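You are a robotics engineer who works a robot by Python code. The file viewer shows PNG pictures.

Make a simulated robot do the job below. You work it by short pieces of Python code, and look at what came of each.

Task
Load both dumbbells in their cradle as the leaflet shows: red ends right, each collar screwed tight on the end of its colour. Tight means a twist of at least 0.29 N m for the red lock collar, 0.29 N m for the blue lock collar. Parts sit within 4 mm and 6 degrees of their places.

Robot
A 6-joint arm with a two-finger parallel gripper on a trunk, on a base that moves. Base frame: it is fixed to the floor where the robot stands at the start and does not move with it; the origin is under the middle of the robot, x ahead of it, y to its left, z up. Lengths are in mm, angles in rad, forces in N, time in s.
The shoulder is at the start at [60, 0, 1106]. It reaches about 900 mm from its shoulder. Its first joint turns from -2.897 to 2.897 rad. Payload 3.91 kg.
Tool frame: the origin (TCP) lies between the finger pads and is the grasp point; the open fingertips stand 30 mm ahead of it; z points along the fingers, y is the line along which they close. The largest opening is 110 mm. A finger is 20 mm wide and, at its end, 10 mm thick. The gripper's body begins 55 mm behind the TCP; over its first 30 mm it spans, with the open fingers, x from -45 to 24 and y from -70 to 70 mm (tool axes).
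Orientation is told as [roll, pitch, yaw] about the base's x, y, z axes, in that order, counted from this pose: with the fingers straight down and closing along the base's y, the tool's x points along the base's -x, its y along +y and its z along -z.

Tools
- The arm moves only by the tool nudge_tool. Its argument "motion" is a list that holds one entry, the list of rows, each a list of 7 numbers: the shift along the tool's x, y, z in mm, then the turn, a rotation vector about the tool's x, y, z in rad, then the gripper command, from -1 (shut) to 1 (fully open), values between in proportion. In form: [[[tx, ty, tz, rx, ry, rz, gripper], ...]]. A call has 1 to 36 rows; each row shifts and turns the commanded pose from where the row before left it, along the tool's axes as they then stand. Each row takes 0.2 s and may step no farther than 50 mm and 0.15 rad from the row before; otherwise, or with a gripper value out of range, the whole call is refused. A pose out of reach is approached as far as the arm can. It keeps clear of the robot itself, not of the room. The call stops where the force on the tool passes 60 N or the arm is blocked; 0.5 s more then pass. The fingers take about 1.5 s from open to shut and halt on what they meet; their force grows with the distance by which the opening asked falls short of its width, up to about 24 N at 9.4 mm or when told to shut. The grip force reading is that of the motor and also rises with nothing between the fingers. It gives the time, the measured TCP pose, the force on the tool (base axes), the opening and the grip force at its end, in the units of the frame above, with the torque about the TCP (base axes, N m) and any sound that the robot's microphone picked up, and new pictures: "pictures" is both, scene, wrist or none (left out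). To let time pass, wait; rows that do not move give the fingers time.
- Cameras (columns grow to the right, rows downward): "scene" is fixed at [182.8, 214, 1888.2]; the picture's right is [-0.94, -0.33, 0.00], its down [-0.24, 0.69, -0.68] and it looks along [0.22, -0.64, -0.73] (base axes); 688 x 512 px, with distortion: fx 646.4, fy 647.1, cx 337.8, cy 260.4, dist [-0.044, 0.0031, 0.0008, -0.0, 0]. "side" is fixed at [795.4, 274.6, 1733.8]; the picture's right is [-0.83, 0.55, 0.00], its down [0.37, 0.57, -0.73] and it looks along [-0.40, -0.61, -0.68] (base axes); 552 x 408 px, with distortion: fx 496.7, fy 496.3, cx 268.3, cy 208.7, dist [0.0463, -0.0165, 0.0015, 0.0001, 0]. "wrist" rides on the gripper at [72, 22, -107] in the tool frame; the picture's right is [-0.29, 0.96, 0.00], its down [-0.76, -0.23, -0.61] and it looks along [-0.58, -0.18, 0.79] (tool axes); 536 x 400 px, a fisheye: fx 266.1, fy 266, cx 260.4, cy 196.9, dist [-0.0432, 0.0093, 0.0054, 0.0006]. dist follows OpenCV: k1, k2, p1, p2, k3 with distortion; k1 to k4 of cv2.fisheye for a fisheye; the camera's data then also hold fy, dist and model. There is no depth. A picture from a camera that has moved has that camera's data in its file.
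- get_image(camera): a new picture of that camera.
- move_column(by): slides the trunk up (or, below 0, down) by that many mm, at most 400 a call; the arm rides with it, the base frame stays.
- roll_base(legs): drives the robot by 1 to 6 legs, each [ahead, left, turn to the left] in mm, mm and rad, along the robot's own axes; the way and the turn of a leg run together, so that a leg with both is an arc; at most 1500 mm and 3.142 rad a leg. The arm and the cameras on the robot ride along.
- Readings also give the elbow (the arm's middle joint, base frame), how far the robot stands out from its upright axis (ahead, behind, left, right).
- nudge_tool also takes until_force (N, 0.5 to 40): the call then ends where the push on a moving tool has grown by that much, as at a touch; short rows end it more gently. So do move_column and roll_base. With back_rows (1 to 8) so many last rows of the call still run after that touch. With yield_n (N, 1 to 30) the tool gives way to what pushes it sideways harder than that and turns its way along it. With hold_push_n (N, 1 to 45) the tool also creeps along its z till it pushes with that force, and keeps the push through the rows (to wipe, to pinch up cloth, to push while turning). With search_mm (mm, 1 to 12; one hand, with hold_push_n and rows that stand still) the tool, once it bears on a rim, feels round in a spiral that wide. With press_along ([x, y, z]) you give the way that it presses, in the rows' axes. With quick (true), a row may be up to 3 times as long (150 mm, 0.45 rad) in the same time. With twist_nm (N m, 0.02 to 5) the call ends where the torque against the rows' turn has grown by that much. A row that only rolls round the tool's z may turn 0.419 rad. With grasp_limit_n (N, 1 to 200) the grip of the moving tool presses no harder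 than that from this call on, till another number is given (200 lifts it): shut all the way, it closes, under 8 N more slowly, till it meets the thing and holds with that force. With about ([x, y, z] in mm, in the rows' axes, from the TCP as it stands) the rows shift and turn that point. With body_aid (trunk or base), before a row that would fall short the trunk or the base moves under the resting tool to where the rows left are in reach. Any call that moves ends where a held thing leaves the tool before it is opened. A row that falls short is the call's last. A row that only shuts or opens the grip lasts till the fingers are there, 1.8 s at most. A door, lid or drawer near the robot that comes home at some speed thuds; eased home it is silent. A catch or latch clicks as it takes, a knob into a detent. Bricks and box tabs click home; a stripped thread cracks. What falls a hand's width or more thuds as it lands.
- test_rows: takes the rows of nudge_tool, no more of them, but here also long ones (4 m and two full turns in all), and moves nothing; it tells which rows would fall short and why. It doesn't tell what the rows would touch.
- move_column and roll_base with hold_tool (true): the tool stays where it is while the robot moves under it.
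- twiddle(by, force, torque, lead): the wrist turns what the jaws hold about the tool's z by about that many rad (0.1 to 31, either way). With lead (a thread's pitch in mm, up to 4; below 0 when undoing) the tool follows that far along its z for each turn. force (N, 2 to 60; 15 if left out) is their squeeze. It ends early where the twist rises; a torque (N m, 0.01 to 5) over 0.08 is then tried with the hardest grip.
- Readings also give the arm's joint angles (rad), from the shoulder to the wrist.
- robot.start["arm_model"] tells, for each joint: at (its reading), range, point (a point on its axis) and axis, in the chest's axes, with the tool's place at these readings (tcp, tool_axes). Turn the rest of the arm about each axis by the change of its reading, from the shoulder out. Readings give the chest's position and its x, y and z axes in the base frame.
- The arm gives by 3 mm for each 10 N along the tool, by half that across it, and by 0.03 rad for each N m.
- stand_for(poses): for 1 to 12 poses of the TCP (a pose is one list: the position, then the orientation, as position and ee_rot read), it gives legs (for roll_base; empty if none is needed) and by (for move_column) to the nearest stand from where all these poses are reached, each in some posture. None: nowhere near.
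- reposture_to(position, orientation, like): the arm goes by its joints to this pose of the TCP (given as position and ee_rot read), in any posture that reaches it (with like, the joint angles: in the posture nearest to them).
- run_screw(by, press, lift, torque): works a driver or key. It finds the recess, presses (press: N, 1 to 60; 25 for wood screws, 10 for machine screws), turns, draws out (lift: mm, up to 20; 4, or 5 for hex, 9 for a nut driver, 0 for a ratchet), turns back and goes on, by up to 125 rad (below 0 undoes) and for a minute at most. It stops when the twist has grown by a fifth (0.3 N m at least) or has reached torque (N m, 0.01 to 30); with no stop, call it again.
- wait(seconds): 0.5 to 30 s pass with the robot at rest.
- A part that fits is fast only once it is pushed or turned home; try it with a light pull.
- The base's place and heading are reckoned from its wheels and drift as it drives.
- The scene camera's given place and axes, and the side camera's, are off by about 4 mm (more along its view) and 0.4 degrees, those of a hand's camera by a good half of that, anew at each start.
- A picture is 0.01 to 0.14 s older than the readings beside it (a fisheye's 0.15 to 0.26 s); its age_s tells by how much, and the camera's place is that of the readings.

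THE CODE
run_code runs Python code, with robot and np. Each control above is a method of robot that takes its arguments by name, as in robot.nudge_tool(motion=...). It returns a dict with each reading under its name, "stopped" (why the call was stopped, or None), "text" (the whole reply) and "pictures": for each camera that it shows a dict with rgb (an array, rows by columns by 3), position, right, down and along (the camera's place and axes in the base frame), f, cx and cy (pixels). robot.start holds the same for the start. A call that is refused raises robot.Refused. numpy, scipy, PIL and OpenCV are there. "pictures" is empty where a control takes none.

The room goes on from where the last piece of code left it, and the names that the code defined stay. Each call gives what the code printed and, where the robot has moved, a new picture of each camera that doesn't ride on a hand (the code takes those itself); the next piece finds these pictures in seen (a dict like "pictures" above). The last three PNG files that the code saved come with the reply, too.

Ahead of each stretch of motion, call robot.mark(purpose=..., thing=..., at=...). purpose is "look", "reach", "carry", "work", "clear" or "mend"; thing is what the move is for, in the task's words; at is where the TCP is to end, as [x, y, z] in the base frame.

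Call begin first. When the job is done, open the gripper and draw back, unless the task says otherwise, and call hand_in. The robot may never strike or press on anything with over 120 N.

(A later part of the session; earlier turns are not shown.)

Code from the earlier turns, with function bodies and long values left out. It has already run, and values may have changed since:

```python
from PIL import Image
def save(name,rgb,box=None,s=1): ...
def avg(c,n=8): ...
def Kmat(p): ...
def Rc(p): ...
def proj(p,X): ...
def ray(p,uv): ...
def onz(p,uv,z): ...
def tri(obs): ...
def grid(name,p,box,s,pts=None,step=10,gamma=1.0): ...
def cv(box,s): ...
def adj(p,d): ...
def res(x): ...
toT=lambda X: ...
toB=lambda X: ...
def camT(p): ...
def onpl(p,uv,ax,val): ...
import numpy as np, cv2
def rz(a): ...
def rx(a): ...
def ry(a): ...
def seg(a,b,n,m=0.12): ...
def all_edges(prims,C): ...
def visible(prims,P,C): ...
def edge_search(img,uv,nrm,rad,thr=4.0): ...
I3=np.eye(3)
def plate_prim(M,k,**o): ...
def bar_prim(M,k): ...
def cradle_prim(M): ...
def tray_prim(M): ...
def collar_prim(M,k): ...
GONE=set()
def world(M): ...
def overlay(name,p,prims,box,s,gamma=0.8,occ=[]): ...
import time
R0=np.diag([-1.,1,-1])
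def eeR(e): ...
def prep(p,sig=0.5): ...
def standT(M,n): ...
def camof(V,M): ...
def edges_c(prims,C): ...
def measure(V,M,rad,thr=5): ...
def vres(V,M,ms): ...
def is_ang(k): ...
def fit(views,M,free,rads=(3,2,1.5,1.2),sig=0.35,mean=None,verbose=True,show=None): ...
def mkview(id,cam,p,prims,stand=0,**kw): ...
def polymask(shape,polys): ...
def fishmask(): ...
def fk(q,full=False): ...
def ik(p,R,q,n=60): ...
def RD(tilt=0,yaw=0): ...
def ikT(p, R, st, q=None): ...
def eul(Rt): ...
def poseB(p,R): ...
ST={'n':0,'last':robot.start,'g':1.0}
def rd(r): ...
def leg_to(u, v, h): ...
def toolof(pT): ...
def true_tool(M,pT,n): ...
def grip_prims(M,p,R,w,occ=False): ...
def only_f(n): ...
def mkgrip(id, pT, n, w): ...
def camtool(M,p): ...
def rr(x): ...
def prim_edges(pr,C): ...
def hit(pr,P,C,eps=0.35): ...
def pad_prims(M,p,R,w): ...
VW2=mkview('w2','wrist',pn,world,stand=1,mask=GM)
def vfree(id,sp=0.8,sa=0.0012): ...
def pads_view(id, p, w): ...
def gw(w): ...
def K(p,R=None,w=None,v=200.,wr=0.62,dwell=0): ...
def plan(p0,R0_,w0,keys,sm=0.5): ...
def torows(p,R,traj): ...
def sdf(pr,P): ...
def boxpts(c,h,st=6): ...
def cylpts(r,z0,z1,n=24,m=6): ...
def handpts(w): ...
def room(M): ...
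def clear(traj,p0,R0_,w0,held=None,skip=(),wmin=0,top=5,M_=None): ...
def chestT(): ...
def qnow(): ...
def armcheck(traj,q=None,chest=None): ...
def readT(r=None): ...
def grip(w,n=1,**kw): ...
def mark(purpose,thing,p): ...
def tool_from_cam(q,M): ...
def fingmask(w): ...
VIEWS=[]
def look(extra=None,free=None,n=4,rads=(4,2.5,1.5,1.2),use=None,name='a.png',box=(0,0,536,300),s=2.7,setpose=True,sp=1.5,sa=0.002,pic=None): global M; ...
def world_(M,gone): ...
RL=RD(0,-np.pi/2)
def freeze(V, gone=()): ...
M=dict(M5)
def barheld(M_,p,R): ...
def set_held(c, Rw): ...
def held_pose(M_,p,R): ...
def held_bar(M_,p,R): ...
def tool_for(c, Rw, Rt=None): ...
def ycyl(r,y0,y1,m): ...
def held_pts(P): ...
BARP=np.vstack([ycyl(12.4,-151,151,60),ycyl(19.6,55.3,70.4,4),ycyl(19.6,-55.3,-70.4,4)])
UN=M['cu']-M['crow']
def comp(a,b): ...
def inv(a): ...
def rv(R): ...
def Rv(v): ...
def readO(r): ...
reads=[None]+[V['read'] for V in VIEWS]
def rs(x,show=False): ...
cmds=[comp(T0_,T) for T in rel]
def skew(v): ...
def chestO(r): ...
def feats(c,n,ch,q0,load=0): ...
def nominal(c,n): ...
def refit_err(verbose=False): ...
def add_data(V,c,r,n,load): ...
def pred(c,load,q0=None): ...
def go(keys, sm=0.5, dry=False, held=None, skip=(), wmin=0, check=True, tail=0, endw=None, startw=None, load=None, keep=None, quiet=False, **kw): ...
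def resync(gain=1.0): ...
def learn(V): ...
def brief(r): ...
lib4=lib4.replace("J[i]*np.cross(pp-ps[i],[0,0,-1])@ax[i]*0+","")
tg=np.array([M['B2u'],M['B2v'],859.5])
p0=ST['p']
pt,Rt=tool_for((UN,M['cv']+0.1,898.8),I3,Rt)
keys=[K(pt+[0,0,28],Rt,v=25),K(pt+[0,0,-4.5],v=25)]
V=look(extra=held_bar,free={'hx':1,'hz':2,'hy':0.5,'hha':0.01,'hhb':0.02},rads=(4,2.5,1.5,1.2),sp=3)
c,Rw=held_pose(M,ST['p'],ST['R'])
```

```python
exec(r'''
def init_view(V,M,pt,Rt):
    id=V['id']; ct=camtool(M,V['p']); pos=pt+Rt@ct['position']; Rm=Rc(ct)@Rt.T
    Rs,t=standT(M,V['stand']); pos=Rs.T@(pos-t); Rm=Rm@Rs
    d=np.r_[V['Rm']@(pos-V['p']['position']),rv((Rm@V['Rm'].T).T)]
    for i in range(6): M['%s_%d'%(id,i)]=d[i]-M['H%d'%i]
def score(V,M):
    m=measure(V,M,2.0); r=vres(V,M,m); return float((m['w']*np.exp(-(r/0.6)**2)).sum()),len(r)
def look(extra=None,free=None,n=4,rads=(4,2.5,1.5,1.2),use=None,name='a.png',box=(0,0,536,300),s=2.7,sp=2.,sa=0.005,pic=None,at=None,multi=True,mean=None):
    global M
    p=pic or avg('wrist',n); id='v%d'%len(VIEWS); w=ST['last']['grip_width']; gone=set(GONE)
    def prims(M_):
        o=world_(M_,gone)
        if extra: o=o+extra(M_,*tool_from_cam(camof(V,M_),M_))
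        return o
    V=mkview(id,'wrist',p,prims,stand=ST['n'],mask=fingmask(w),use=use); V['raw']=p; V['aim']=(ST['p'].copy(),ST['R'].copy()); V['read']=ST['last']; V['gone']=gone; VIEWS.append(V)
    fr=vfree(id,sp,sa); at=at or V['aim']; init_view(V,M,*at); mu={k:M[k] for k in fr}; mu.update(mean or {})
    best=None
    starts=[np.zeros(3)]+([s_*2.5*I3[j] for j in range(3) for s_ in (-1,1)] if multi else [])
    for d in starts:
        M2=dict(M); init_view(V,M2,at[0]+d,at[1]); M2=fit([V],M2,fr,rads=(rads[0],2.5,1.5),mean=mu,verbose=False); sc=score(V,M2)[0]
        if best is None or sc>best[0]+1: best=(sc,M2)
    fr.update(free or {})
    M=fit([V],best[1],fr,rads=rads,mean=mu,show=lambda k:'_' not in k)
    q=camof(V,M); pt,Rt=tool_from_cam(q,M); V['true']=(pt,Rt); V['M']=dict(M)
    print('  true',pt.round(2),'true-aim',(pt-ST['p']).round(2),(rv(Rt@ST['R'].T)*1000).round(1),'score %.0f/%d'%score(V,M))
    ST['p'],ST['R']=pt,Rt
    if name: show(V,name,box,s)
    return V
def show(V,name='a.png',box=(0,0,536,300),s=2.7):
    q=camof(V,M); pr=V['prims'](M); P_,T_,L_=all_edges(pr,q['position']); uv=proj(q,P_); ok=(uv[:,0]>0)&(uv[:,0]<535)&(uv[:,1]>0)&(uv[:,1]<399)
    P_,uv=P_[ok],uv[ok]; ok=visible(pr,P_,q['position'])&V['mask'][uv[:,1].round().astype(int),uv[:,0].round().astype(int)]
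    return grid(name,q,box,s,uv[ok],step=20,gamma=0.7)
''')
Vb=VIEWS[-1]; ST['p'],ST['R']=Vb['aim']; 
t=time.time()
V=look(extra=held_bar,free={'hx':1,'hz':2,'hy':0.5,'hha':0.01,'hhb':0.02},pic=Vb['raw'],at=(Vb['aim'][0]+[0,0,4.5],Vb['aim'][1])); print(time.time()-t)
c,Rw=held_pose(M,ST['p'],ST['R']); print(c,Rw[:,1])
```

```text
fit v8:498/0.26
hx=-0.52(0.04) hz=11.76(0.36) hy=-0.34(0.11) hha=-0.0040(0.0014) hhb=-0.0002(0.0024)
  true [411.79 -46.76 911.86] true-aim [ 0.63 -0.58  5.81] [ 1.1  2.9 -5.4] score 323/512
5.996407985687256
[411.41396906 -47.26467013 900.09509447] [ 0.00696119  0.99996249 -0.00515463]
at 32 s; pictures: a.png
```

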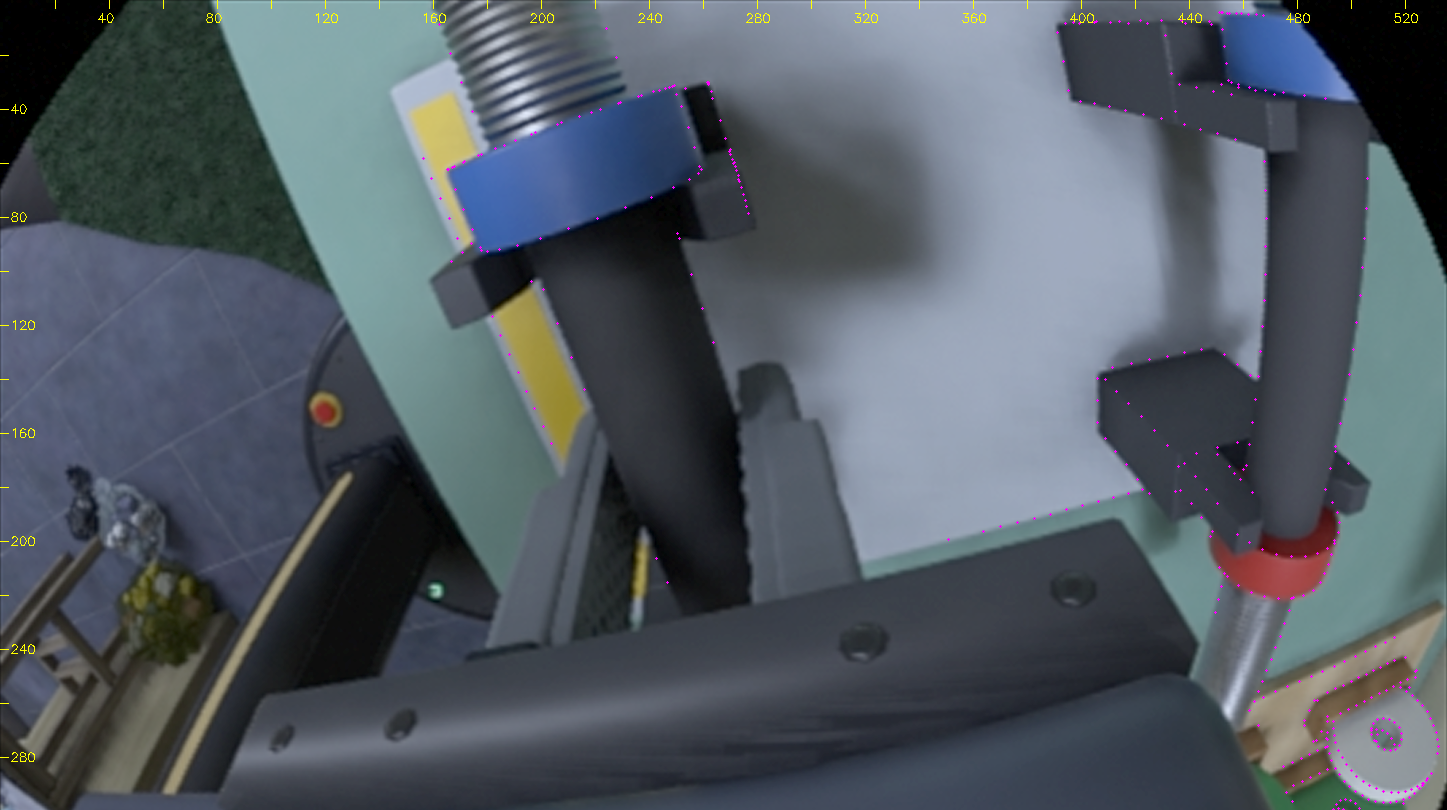

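```python
GONE.discard('B2'); M.update(B2u=411.3,B2v=-47.0,B2z=899.3,B2a=-0.002,B2b=0.)
exec(r'''
def cylbetween(name,a,b,r):
    y=(b-a)/np.linalg.norm(b-a); x=np.cross(y,[0.31,0.17,0.93]); x/=np.linalg.norm(x)
    return ('cyl',name,(a+b)/2,np.c_[x,y,np.cross(x,y)],(r,np.linalg.norm(b-a)/2,0),dict(occ=1))
def robot_occ(p,R,w):
    o=[];c,Rc_=chestT(); q,_=ik(Rc_.T@(p-c),Rc_.T@R,qnow()); _,_,ps,ax=fk(q,True); ps=ps@Rc_.T+c; ax=ax@Rc_.T
    B=lambda cc,h:o.append(('box','rob',p+R@np.array(cc,float),R,h,dict(occ=1)))
    for s in (-1,1): B((0,s*(w/2+5.5),-12),(12,7,44)); B((0,s*(w/2+8),-32),(13,10,40))
    B((0,0,-80),(28,59,28));B((-35,0,-84),(14,20,19));B((80,24,-115),(20,20,22));B((50,15,-120),(25,12,10))
    o.append(cylbetween('rob',p+R@[0,0,-100],p+R@[0,0,-200],38))
    o.append(cylbetween('rob',ps[4]-ax[4]*45,ps[4]+ax[4]*45,40)); o.append(cylbetween('rob',ps[3],ps[4],46)); o.append(cylbetween('rob',ps[2],ps[3],58))
    o.append(cylbetween('rob',ps[2]-ax[2]*65,ps[2]+ax[2]*65,62)); o.append(cylbetween('rob',ps[1],ps[2],62))
    return o
def held_plate(k):
    def f(M_,p,R):
        c,Rw=held_pose(M_,p,R); return [('cyl','held',c,Rw,(M_['R'+k[0]],M_['t'+k[0]]/2,M_['rh']),dict(n=72))]
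    return f
def plate_pts(k):
    R_,t=M['R'+k[0]],M['t'+k[0]]/2; o=[]
    for r,n in ((R_,60),(R_*0.75,36),(R_*0.5,24),(M['rh']+1.5,16)): o.append(cylpts(r,-t,t,n,3)[:,[0,2,1]])
    return np.vstack(o)
SMASK=polymask((408,552),[[(0,50),(35,60),(148,168),(156,168),(156,368),(0,390)]])
def fixed_views(V,n=5,use=None):
    occ=robot_occ(*V['true'],ST['last']['grip_width']); o=[]
    for c in ('scene','side'):
        W=mkview(V['id']+c,c,avg(c,n),V['prims'],occ=occ,mask=SMASK if c=='side' else None,use=use); o.append(W)
    V['fixed']=o; return o
def showfixed(Ws,centre,half=45,s=8,name='b.png'):
    ims=[]
    for W in Ws:
        q=camof(W,M); u,v=proj(q,centre)[0].round().astype(int); ims.append(overlay(None,q,W['prims'](M),(u-half,v-half,u+half,v+half),s,gamma=0.7,occ=W['occ']))
    Image.fromarray(np.hstack(ims)).save(name)
def joint(V,free,rads=(2.5,1.5,1.2,1.0),mean=None,use=None,Ws=None):
    global M
    Ws=Ws or fixed_views(V,use=use); fr=vfree(V['id'],1.5,0.004); fr.update(free)
    M=fit([V]+Ws,M,fr,rads=rads,mean=mean,show=lambda k:'_' not in k)
    pt,Rt=tool_from_cam(camof(V,M),M); print('  true',pt.round(2),'shift',(pt-ST['p']).round(2)); V['true']=(pt,Rt); V['M']=dict(M); ST['p'],ST['R']=pt,Rt
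    return Ws
def pinch_pose(k,tilt):
    R=RD(np.radians(tilt)); c=np.array([M[k+'u'],M[k+'v'],M[k+'z']]); return c+[0,0,42.5]-R[:,2]*15,R
''')
ST['load']=0
tg,Rg=pinch_pose('G1',12); print(tg)
p0=ST['p']
keys=[K(p0+[0,0,62],RL,50,v=130),K((470,-200,1020),RD(0.1,-0.8),46,v=230),K(tg-Rg[:,2]*75,Rg,44,v=200),K(tg-Rg[:,2]*42,v=110)]
_w=ST['w']; ST['w']=46; tr=go(keys,dry=True,keep=0); ST['w']=_w
for k,t_ in (('G1',12),('G2',8),('G3',20),('G4',27)):
    p,R=pinch_pose(k,t_); c=np.array([M[k+'u'],M[k+'v'],M[k+'z']])
    print(k,armcheck([(p,R,20),(p+[-30,0,130],R,20)]))
    for nm,e in (('FL',(562,125,899)),('NL',(411,125,899)),('FR',(562,-220,899)),('NR',(411,-220,899))): print('   ',nm,armcheck([(p-c+e,R,20)])[:60])
```

```text
[ 623.5804006  -379.60505448  940.42967847]
20 rows; fing/B2h 10.4@0 fing/G1 18.2@19 fing/prong 34.9@0 fing/post 36.0@0 fing/B2f 36.6@5
   ikerr 0.0 qmin [-0.79  0.5   1.46 -0.13  0.76 -0.03] qmax [0.03 0.79 1.69 0.   0.94 2.35] maxstep 0.21 arm:{}
   every row is in reach
G1 ikerr 0.0 qmin [ 0.03  0.54  1.44  0.    0.68 -0.03] qmax [ 0.03  0.82  1.45  0.    0.95 -0.03] maxstep 0.28 arm:{}
    FL ikerr 0.0 qmin [-0.86  1.2   0.63 -0.17  1.19  0.91] qmax [-
    NL ikerr 0.0 qmin [-1.07  0.95  1.13 -0.22  0.98  1.18] qmax [-
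    FR ikerr 0.0 qmin [-0.33  0.71  1.59 -0.12  0.65  0.41] qmax [-
    NR ikerr 0.0 qmin [-0.49  0.46  2.06 -0.23  0.46  0.68] qmax [-
G2 ikerr 0.0 qmin [ 0.64  0.94  0.75  0.08  1.13 -0.69] qmax [ 0.67  1.15  0.76  0.08  1.34 -0.68] maxstep 0.22 arm:{}
    FL ikerr 0.0 qmin [-0.85  1.23  0.56 -0.11  1.27  0.87] qmax [-
    NL ikerr 0.0 qmin [-1.05  0.96  1.09 -0.14  1.03  1.11] qmax [-
    FR ikerr 0.0 qmin [-0.32  0.73  1.54 -0.07  0.75  0.37] qmax [-
    NR ikerr 0.0 qmin [-0.47  0.47  2.02 -0.13  0.54  0.57] qmax [-
G3 ikerr 0.0 qmin [ 0.17  0.91  0.8   0.06  0.86 -0.21] qmax [ 0.18  1.15  0.85  0.07  1.04 -0.2 ] maxstep 0.24 arm:{}
    FL ikerr 0.0 qmin [-0.9   1.14  0.77 -0.31  1.04  1.03] qmax [-
    NL ikerr 0.0 qmin [-1.12  0.93  1.19 -0.4   0.91  1.34] qmax [-
    FR ikerr 0.0 qmin [-0.36  0.68  1.7  -0.27  0.46  0.58] qmax [-
    NR ikerr 0.0 qmin [-0.54  0.44  2.15 -0.6   0.32  1.09] qmax [-
G4 ikerr 0.0 qmin [ 0.45  1.04  0.57  0.23  0.89 -0.58] qmax [ 0.47  1.28  0.65  0.25  1.05 -0.55] maxstep 0.24 arm:{}
    FL ikerr 0.0 qmin [-0.93  1.11  0.86 -0.47  0.93  1.16] qmax [-
    NL ikerr 0.0 qmin [-1.16  0.93  1.24 -0.57  0.86  1.51] qmax [-
    FR ikerr 0.0 qmin [-0.38  0.66  1.78 -0.58  0.31  0.89] qmax [-
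    NR ikerr 0.0 qmin [-0.59  0.44  2.21 -1.23  0.27  1.75] qmax [-
at 32 s; pictures: scene, side
```

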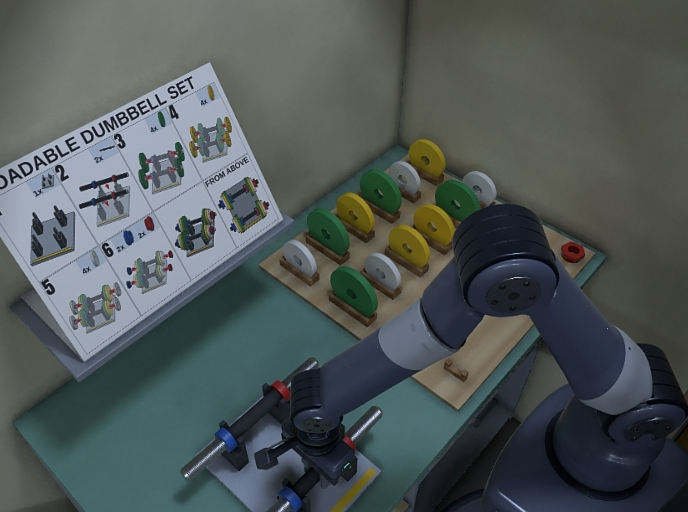

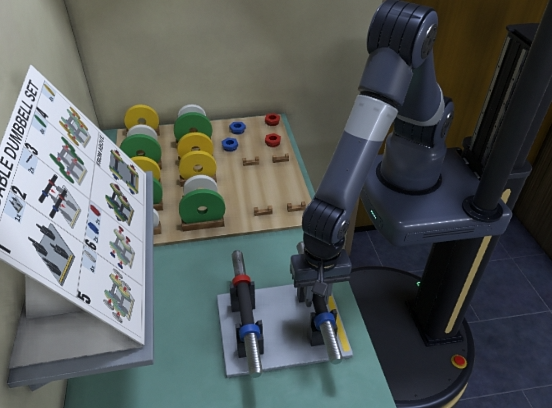

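```python
mark('clear','second dumbbell bar',ST['p']); grip(46)
tg,Rg=pinch_pose('G1',0)
mark('reach','green plate',tg)
p0=ST['p']
ST['p']=pred(ST['c'],0)[0][0]
keys=[K(p0+[0,0,62],RL,50,v=130),K((480,-200,1015),RD(0,-0.8),46,v=230),K(tg-Rg[:,2]*75,Rg,40,v=200),K(tg-Rg[:,2]*42,v=110)]
go(keys,keep=0)
V=look(free={'G1u':0.5,'G1v':0.7,'G1z':0.5,'G1a':0.01,'G1b':0.02}); learn(V)
Ws=joint(V,{'B1u':1,'B1v':1,'B1z':1,'B1a':0.005,'B1b':0.003,'B2u':1,'B2v':1,'B2z':1,'B2a':0.005,'B2b':0.003,'cu':0.5,'cv':0.5,'cyaw':0.003})
showfixed(Ws,(486,-47,890),half=100,s=3.6)
```

```text
t=33.4 stop=None F=[-0.  -0.1 -2.5] Mo=[ 0.02 -0.02  0.  ] w=45.9 gf=0.1 q [-0.782, 0.798, 0.0, 1.616, 0.0, 0.724, 2.353]
20 rows; fing/B2h 10.2@0 fing/G1 17.2@19 fing/prong 34.6@0 fing/post 34.7@0 fing/B2f 35.0@5
t=37.6 stop=None F=[ 0.6  1.  -1.1] Mo=[-0.05  0.03 -0.03] w=40.1 gf=0.1 q [0.021, 0.845, 0.0, 1.223, -0.005, 1.082, -0.019]
  aim [ 626.7 -379.6  982.8] read-cmd [-1.3  0.2  0.6] [ 4.1  1.7 -2. ]
fit v9:791/0.21
G1u=626.67(0.16) G1v=-379.59(0.09) G1z=883.29(0.30) G1a=0.0008(0.0014) G1b=0.0065(0.0017)
  true [ 627.18 -378.42  985.17] true-aim [0.48 1.19 2.42] [ 5.  -0.5 -1.2] score 550/805
fit v9:782/0.21 v9scene:1211/0.15 v9side:1384/0.15
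B1u=561.97(0.06) B1v=-46.98(0.09) B1z=898.89(0.13) B1a=-0.0093(0.0006) B1b=0.0004(0.0012) B2u=410.89(0.06) B2v=-47.66(0.11) B2z=899.47(0.18) B2a=-0.0070(0.0007) B2b=0.0011(0.0013) cu=486.35(0.05) cv=-46.80(0.06) cyaw=0.0005(0.0007)
  true [ 626.99 -378.43  985.19] shift [-0.19 -0.01  0.01]
at 38 s; pictures: scene, side, a.png, b.png
```

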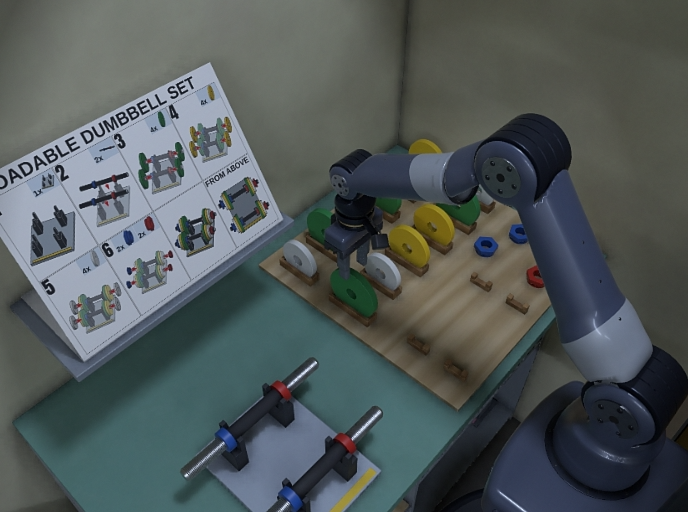

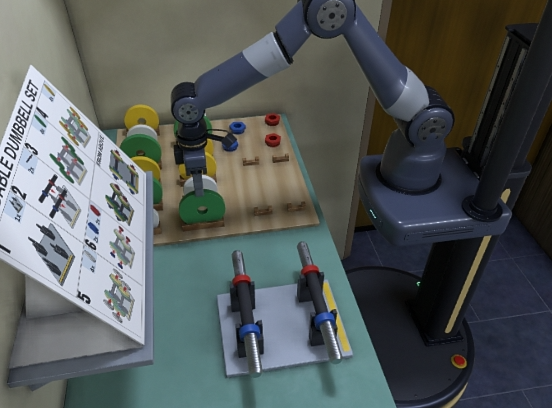

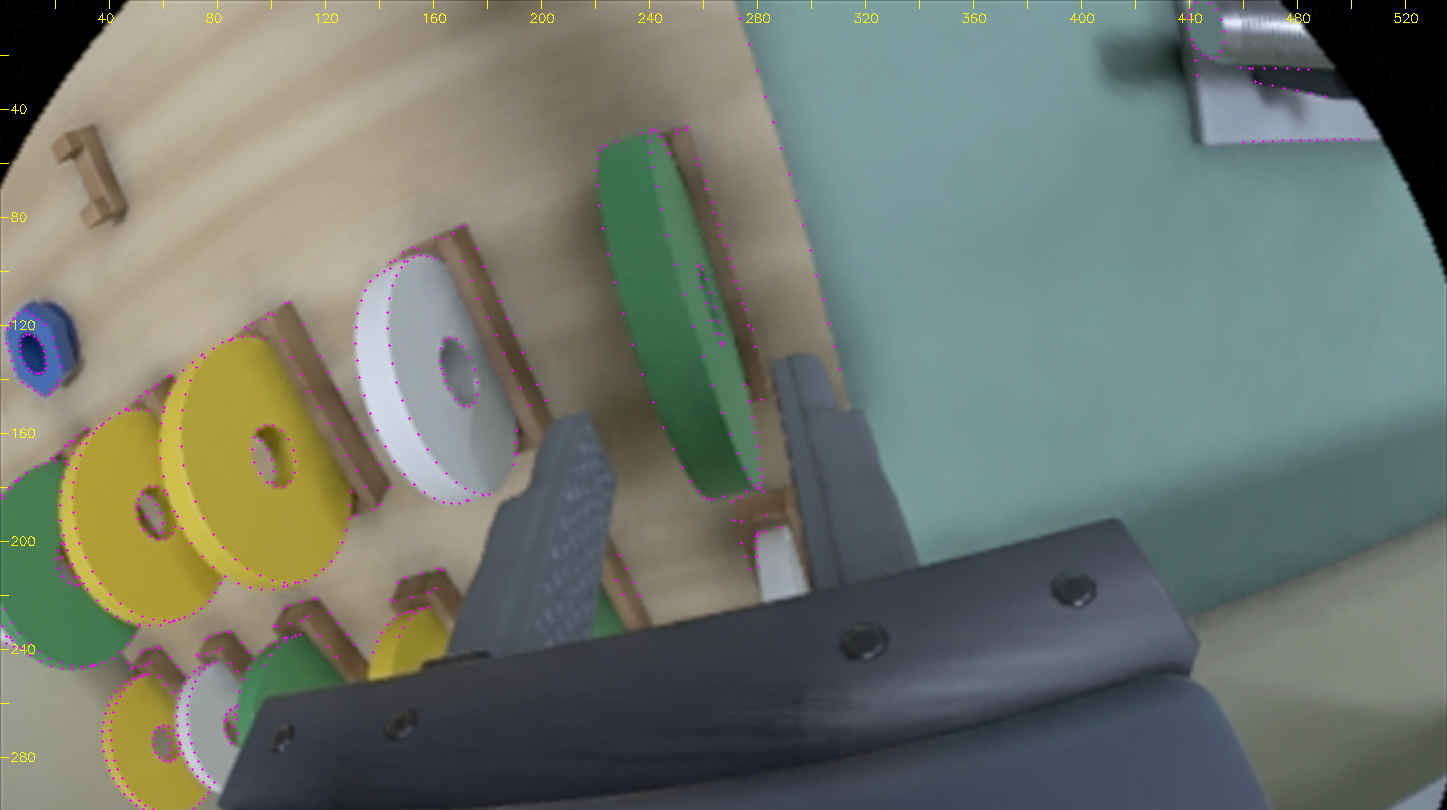

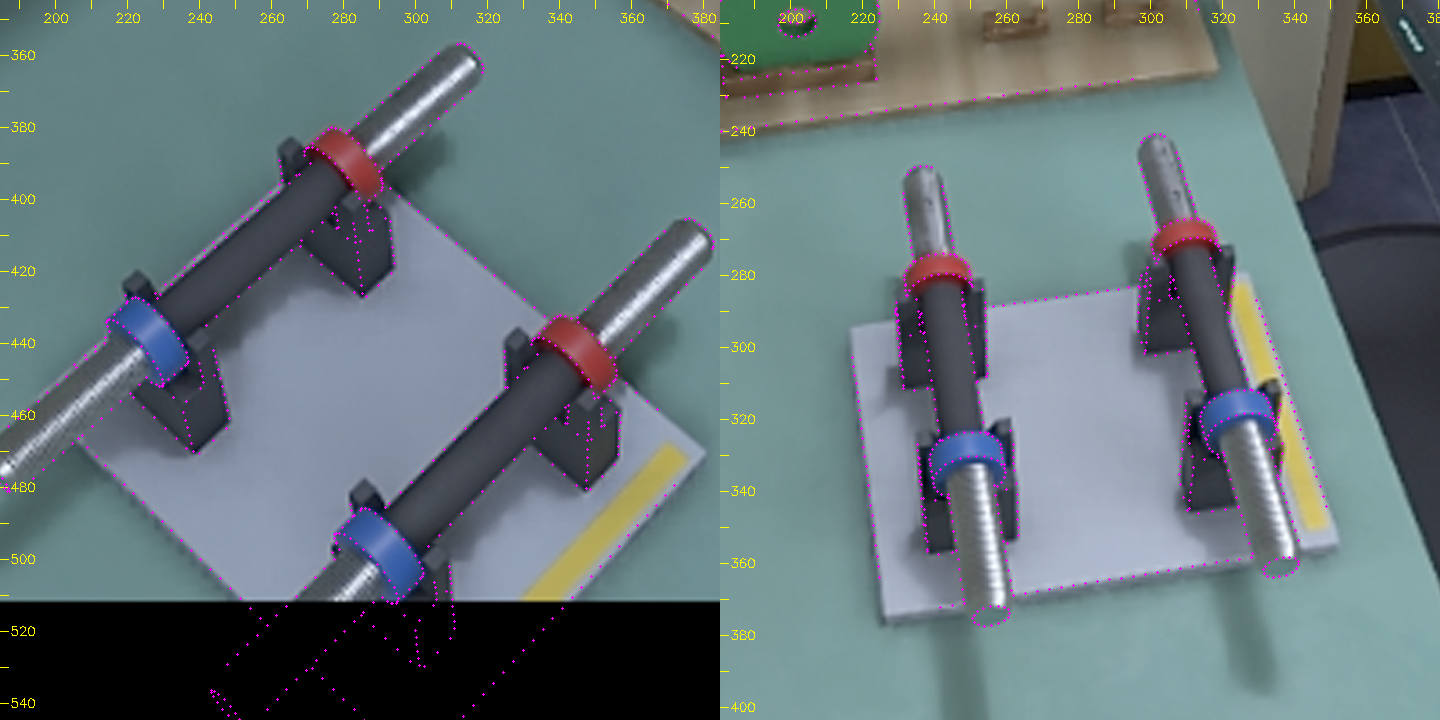

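```python
tg,Rg=pinch_pose('G1',0)
go([K(tg+[0,0,30],Rg,36,v=60),K(tg,Rg,30,v=70)],sm=0.4,endw=0)
V=look(free={'G1u':0.5,'G1v':0.7,'G1z':0.3,'G1a':0.01,'G1b':0.02},multi=False); learn(V)
Ws=joint(V,{'G1u':0.5,'G1v':0.7,'G1z':0.5,'G1a':0.01,'G1b':0.02})
```

```text
6 rows; fing/G1 7.3@5 body/G1 54.7@5 fing/W1 59.7@5 body/shelf 63.3@0 body/leaflet 82.2@0
t=39.6 stop=None F=[ 0.   2.4 -1. ] Mo=[ 0.27 -0.06  0.03] w=14.9 gf=24.3 q [0.024, 0.918, 0.0, 1.243, -0.009, 0.99, -0.021]
  aim [ 626.7 -379.6  940.8] read-cmd [ 0.2  1.4 -0.2] [ 7.1  0.6 -2.8]
fit v10:550/0.24
G1u=626.73(0.14) G1v=-379.61(0.13) G1z=883.25(0.28) G1a=-0.0029(0.0026) G1b=0.0104(0.0025)
  true [ 627.31 -379.73  937.67] true-aim [ 0.64 -0.14 -3.12] [-1.3 -1.5 -2.2] score 374/559
fit v10:545/0.24 v10scene:1158/0.15 v10side:1366/0.16
G1u=626.72(0.09) G1v=-379.67(0.12) G1z=883.42(0.24) G1a=-0.0042(0.0022) G1b=0.0084(0.0021)
  true [ 627.3  -379.74  937.65] shift [-0.01 -0.01 -0.02]
at 40 s; pictures: scene, side, a.png
```

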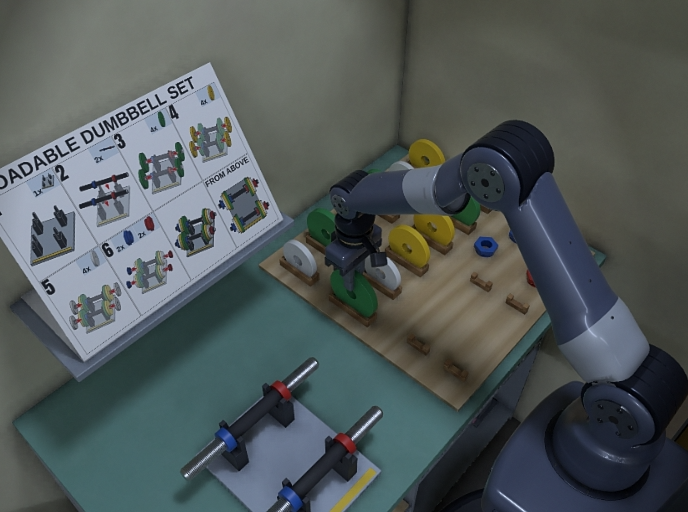

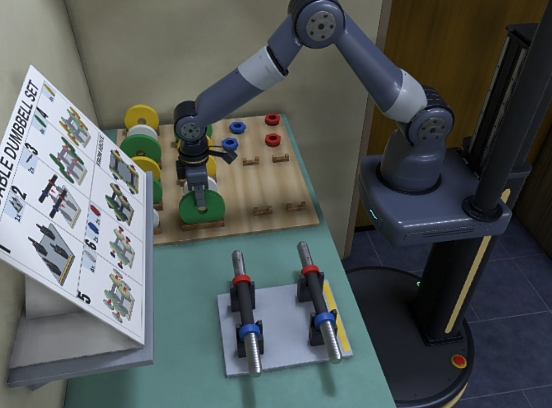

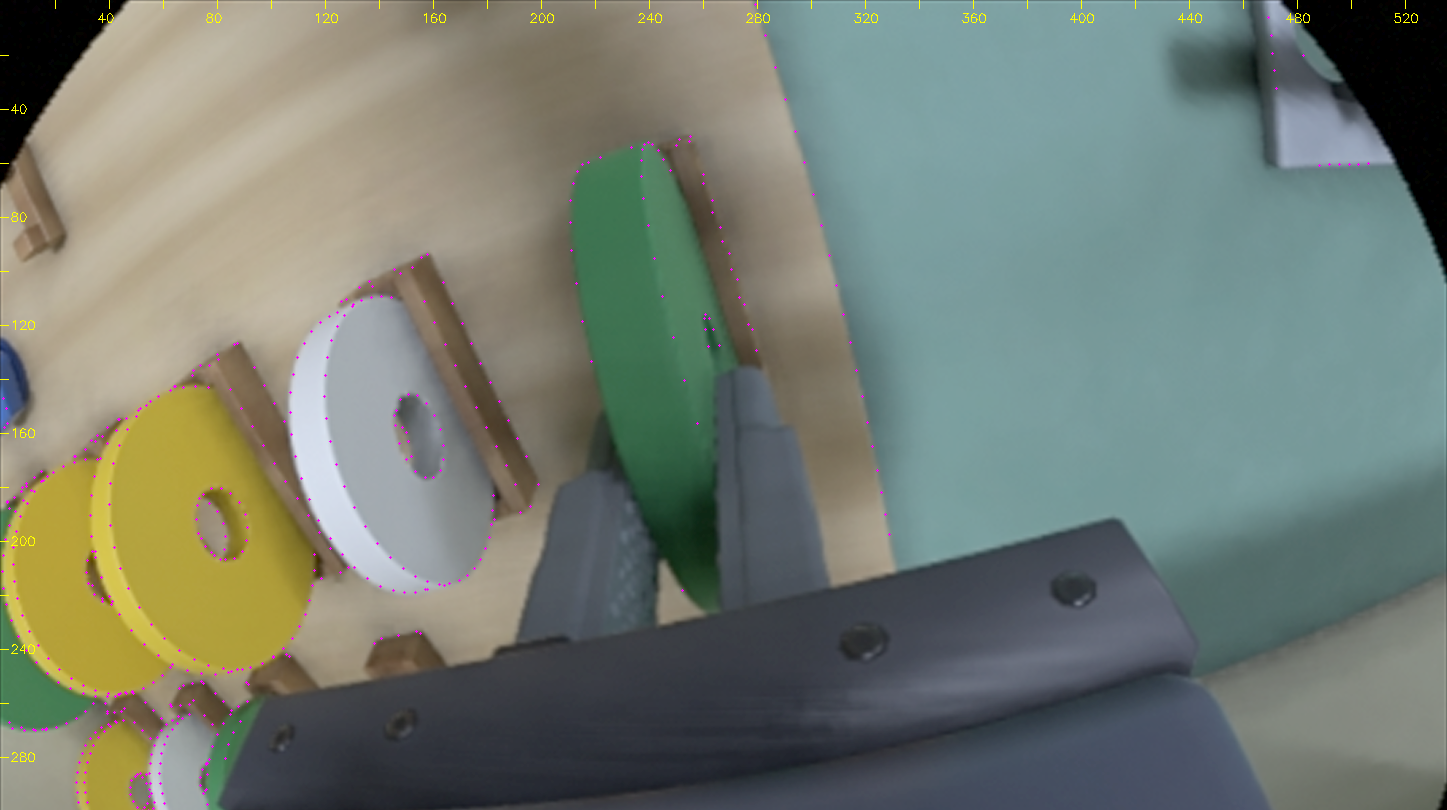

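```python
exec(r'''
def bar_axis(b):
    R=rz(M[b+'a'])@rx(M[b+'b']); return np.array([M[b+'u'],M[b+'v'],M[b+'z']]),R
def on_bar(b,s,d):   # point d mm from the bar's middle on side s (+1 left, -1 right)
    c,R=bar_axis(b); return c+s*d*R[:,1]
def rel_to_bar(b):
    c,Rw=held_pose(M,ST['p'],ST['R']); cb,Rb=bar_axis(b); d=Rb.T@(c-cb); a=Rb.T@Rw[:,1]; a=a*np.sign(a[1])
    print('  held rel. to bar: du %.2f along %.2f dz %.2f; axis lean u %.4f z %.4f'%(d[0],d[1],d[2],a[0],a[2])); return d
def align(b):   # the tool's turn that sets the held part's axis along the bar
    c,Rw=held_pose(M,ST['p'],ST['R']); y=bar_axis(b)[1][:,1]; a=Rw[:,1]*np.sign(Rw[:,1]@y); return Rv(np.cross(a,y))@ST['R']
def barfree(b,s=1): return {b+'u':0.5*s,b+'v':0.7*s,b+'z':0.3*s,b+'a':0.005*s,b+'b':0.001*s}
''')
def take(k):
    set_held((M[k+'u'],M[k+'v'],M[k+'z']),I3); GONE.add(k)
def pinch_take(k):
    take(k); ST['hR']=R0.T.copy(); M['hy']=0.
pinch_take('G1')
b,s='B1',-1
Rt=bar_axis(b)[1]@RD(0)
pt,_=tool_for(on_bar(b,s,M['bL']+7.3+7),None,Rt); ph,_=tool_for(on_bar(b,s,M['f1']+7.3),None,Rt)
mark('carry','green plate',ph)
p0=ST['p']
keys=[K(p0+[0,0,38],v=70),K(pt+[12,-70,22],Rt,v=150),K(pt+[0,-25,0],v=130),K(pt,v=60)]
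go(keys,held=held_pts(plate_pts('G')),wmin=15,load=11)
HP={'hx':1.5,'hz':1.5,'hy':0.2,'hha':0.003,'hhb':0.003}
V=look(extra=held_plate('G'),free={**HP,**barfree(b)},sp=3)
rel_to_bar(b)
Ws=joint(V,{**HP,**barfree(b)}); rel_to_bar(b); showfixed(Ws,held_pose(M,ST['p'],ST['R'])[0])
```

```text
in hand [ 0.67  0.14 54.23]
13 rows; held/rack -9.2@0 held/tray 4.4@0 held/B1t 8.7@12 held/B1e 11.2@12 fing/B1e 11.9@12
t=42.8 stop=None F=[  0.3   0.7 -10.9] Mo=[-0.02 -0.03  0.01] w=14.9 gf=24.2 q [-0.318, 0.799, 0.0, 1.422, -0.012, 0.93, 0.332]
  aim [ 561.1 -213.   953.1] read-cmd [ 0.1 -0.   0.1] [-5.4 -0.4 -2.4]
fit v11:763/0.21
hx=0.98(0.14) hz=53.76(0.56) hy=-0.02(0.11) hha=-0.0006(0.0017) hhb=0.0019(0.0016) B1u=561.89(0.11) B1v=-46.74(0.14) B1z=899.02(0.18) B1a=-0.0115(0.0008) B1b=0.0005(0.0009)
  true [ 561.02 -212.54  953.48] true-aim [-0.07  0.44  0.43] [-6.7  0.8  7.1] score 523/772
  held rel. to bar: du 0.02 along -166.17 dz 0.79; axis lean u -0.0086 z -0.0049
fit v11:760/0.22 v11scene:1068/0.14 v11side:1464/0.17
hx=1.01(0.08) hz=53.71(0.23) hy=-0.08(0.08) hha=-0.0028(0.0016) hhb=0.0025(0.0012) B1u=561.84(0.05) B1v=-46.89(0.06) B1z=899.13(0.10) B1a=-0.0109(0.0005) B1b=0.0002(0.0008)
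  true [ 561.07 -212.6   953.49] shift [ 0.04 -0.05  0.01]
  held rel. to bar: du -0.03 along -166.13 dz 0.68; axis lean u -0.0059 z -0.0040
at 43 s; pictures: scene, side, a.png, b.png
```

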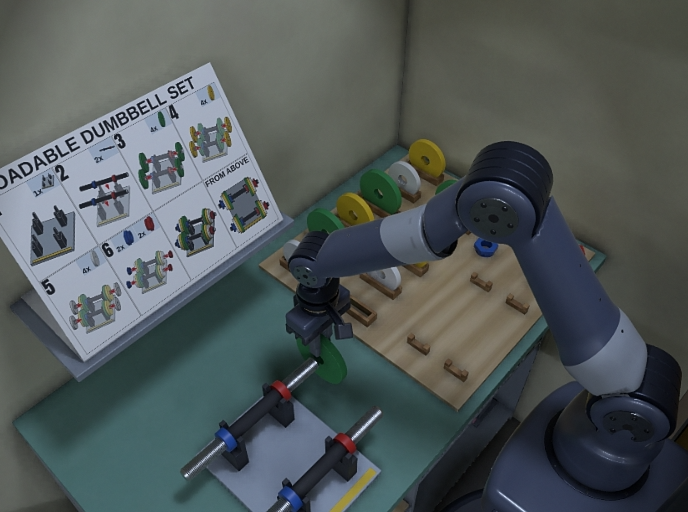

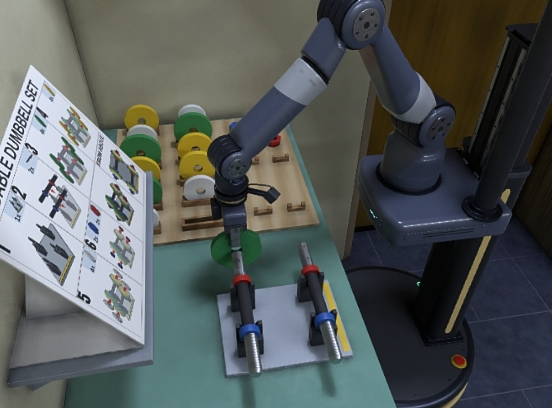

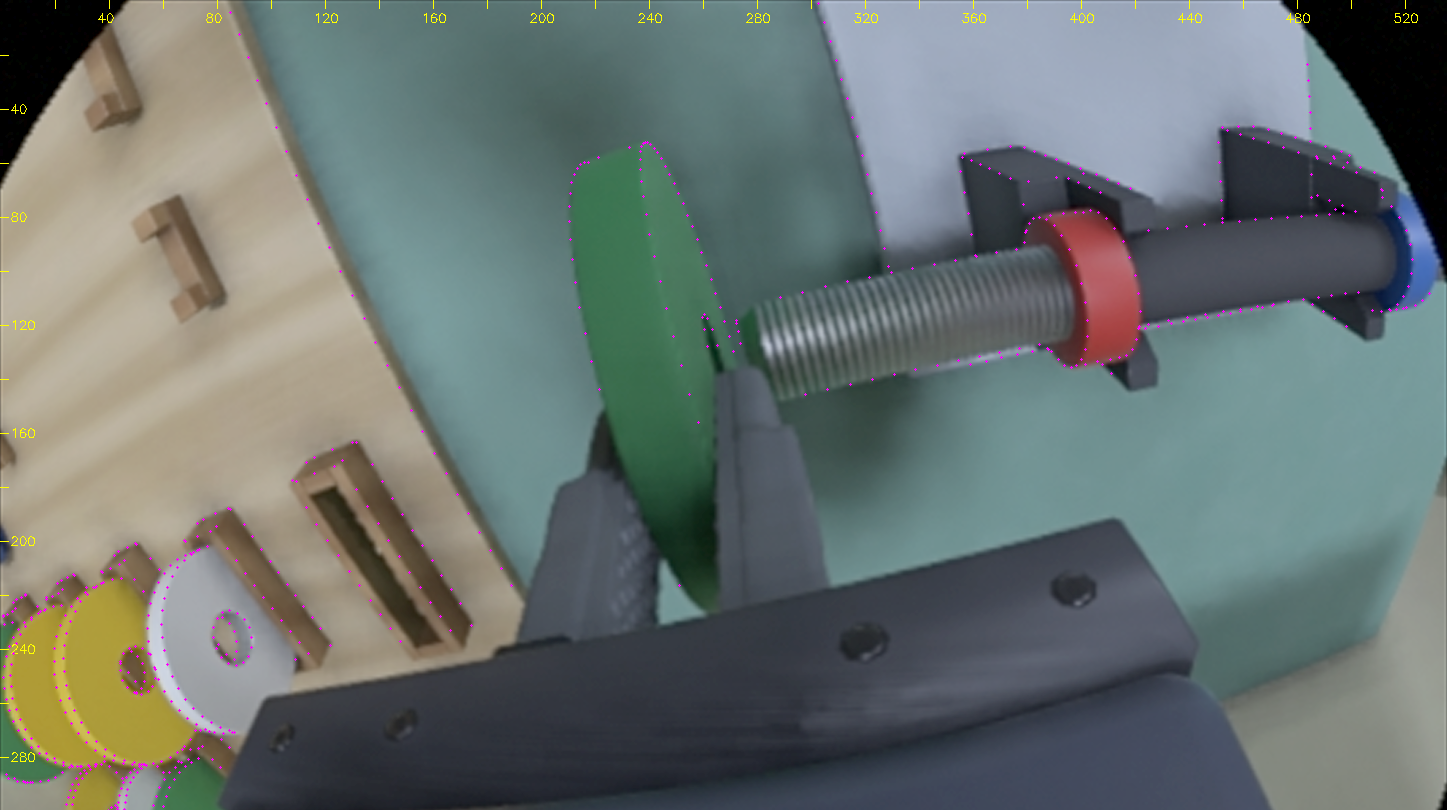

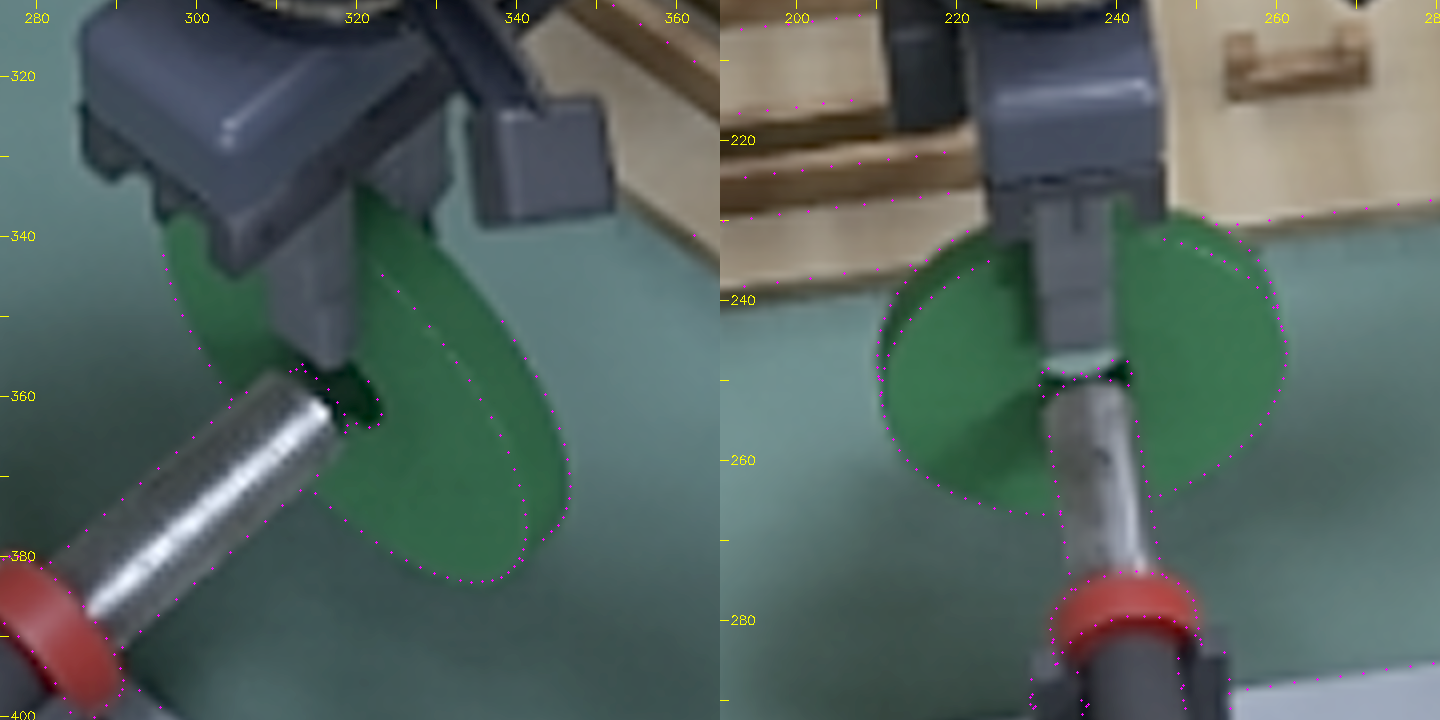

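```python
learn(V)
def slide(b,s,k,d_home,over=1.0,uf=9,dz=-0.15,v=25,first=5):
    Rt=align(b); d=abs(rel_to_bar(b)[1])
    p1,_=tool_for(on_bar(b,s,d-first)+[0,0,dz],None,Rt); p2,_=tool_for(on_bar(b,s,d_home-over)+[0,0,dz],None,Rt)
    return go([K(p1,Rt,v=20),K(p2,v=v)],sm=0.2,check=False,until_force=uf,keep=1)
r=slide(b,s,'G',M['f1']+M['tG']/2)
V=look(extra=held_plate('G'),free={**HP,**barfree(b,2)},sp=3); rel_to_bar(b)
```

```text
held rel. to bar: du -0.03 along -166.13 dz 0.68; axis lean u -0.0059 z -0.0040
t=47.1 stop=None F=[ 0.1 -0.9 -7.4] Mo=[-0.02 -0.01  0.  ] w=14.9 gf=23.9 q [-0.469, 0.874, 0.0, 1.279, 0.0, 0.998, 0.48]
  aim [ 562.1 -123.5  952.7] read-cmd [ 2.   0.  -0.5] [-0.9  3.3  1.1]
fit v12:779/0.25
hx=0.98(0.12) hz=54.06(0.60) hy=-0.03(0.13) hha=-0.0018(0.0020) hhb=0.0031(0.0018) B1u=561.92(0.09) B1v=-46.77(0.08) B1z=898.53(0.17) B1a=-0.0097(0.0006) B1b=0.0031(0.0011)
  true [ 562.32 -127.61  951.8 ] true-aim [ 0.24 -4.1  -0.88] [ 3.9 -1.3 -5. ] score 499/798
  held rel. to bar: du 0.20 along -80.77 dz -0.55; axis lean u 0.0053 z 0.0016
at 47 s; pictures: scene, side, a.png
```

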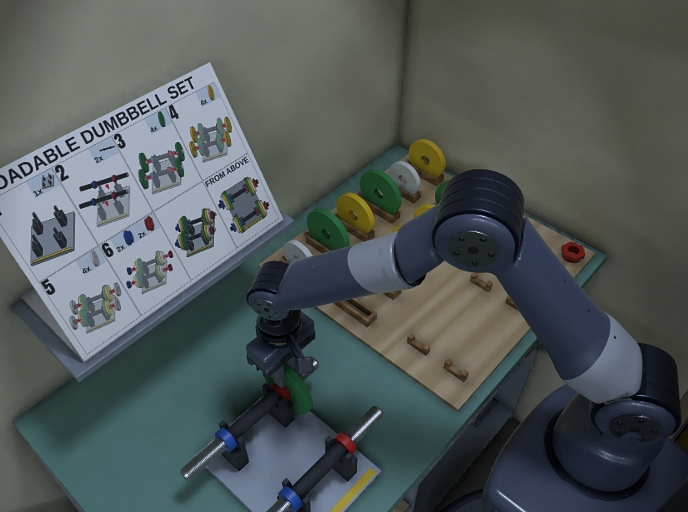

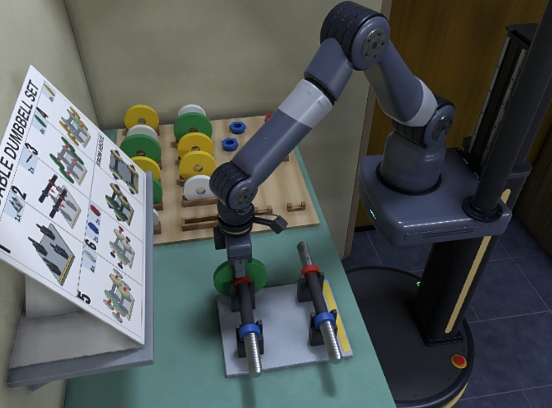

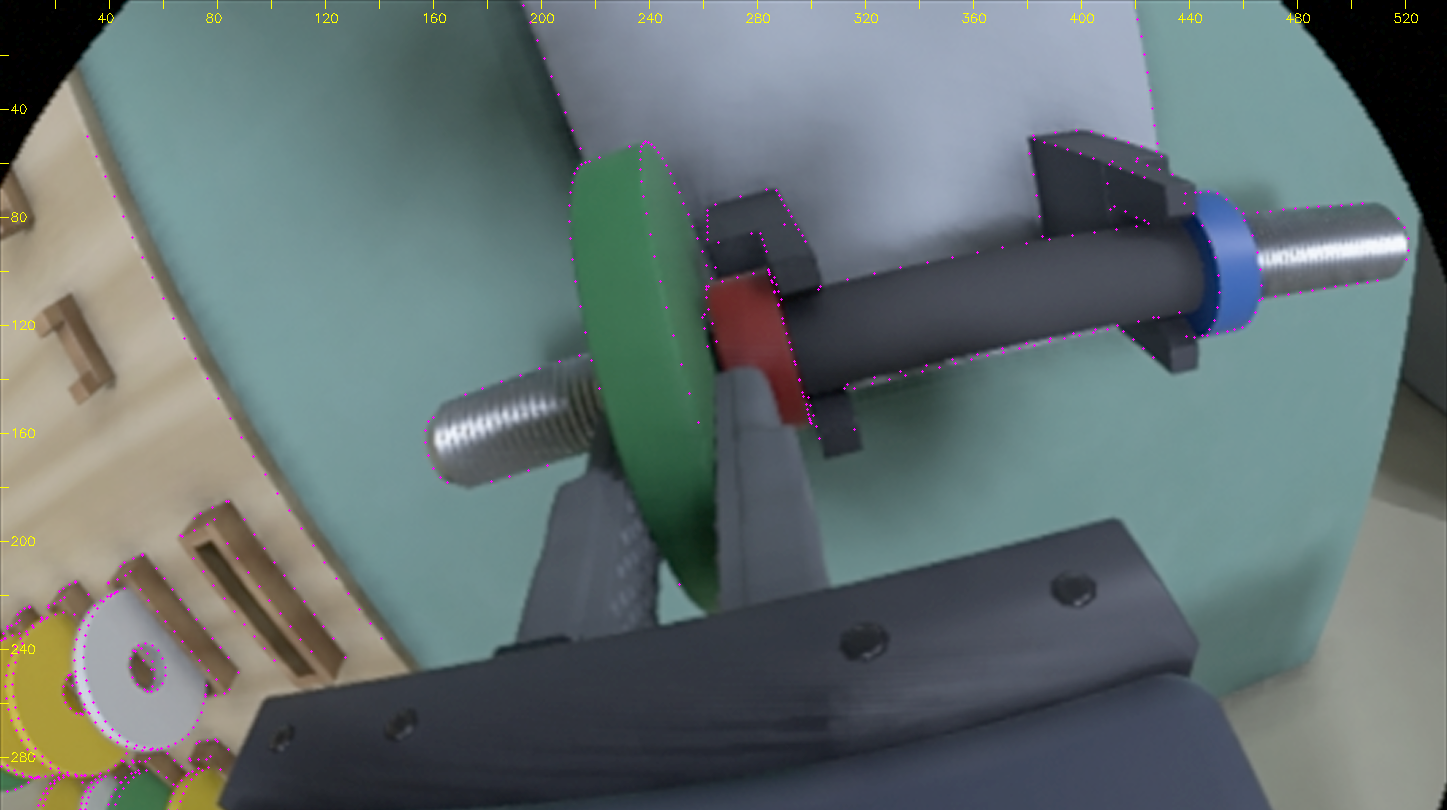

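```python
y=bar_axis(b)[1][:,1]
r=go([K(ST['p']-s*y*7,v=10)],sm=0.1,check=False,until_force=4,keep=1)
V=look(extra=held_plate('G'),free={**HP,**barfree(b,2),'cv':1,'cu':1},sp=3); rel_to_bar(b)
```

```text
STOPPED: pose from the reading
t=48.0 stop=stopped in row 2: the force on the tool changed by as much as was asked; the commanded pose now lies on the row's line, as far along as the tool got F=[-0.1  0.3 -9.1] Mo=[-0.01  0.02  0.01] w=14.9 gf=23.7 q [-0.471, 0.876, 0.0, 1.278, 0.0, 0.998, 0.482]
  >> stopped in row 2: the force on the tool changed by as much as was asked; the commanded pose now lies on the row's line, as far along as the tool got
  aim [ 563.1 -127.6  951.2] read-cmd [0. 0. 0.] [-0.9  3.3  1.1]
fit v13:770/0.25
hx=0.81(0.13) hz=54.07(0.62) hy=-0.05(0.14) hha=-0.0015(0.0021) hhb=0.0028(0.0018) B1u=562.07(0.23) B1v=-46.74(0.21) B1z=898.00(0.18) B1a=-0.0100(0.0007) B1b=0.0030(0.0010) cv=-47.87(0.21) cu=486.27(0.23)
  true [ 562.49 -125.08  951.46] true-aim [-0.62  2.48  0.28] [0.7 1.  1.7] score 508/790
  held rel. to bar: du 0.34 along -78.26 dz -0.37; axis lean u 0.0029 z 0.0021
at 48 s; pictures: scene, side, a.png
```

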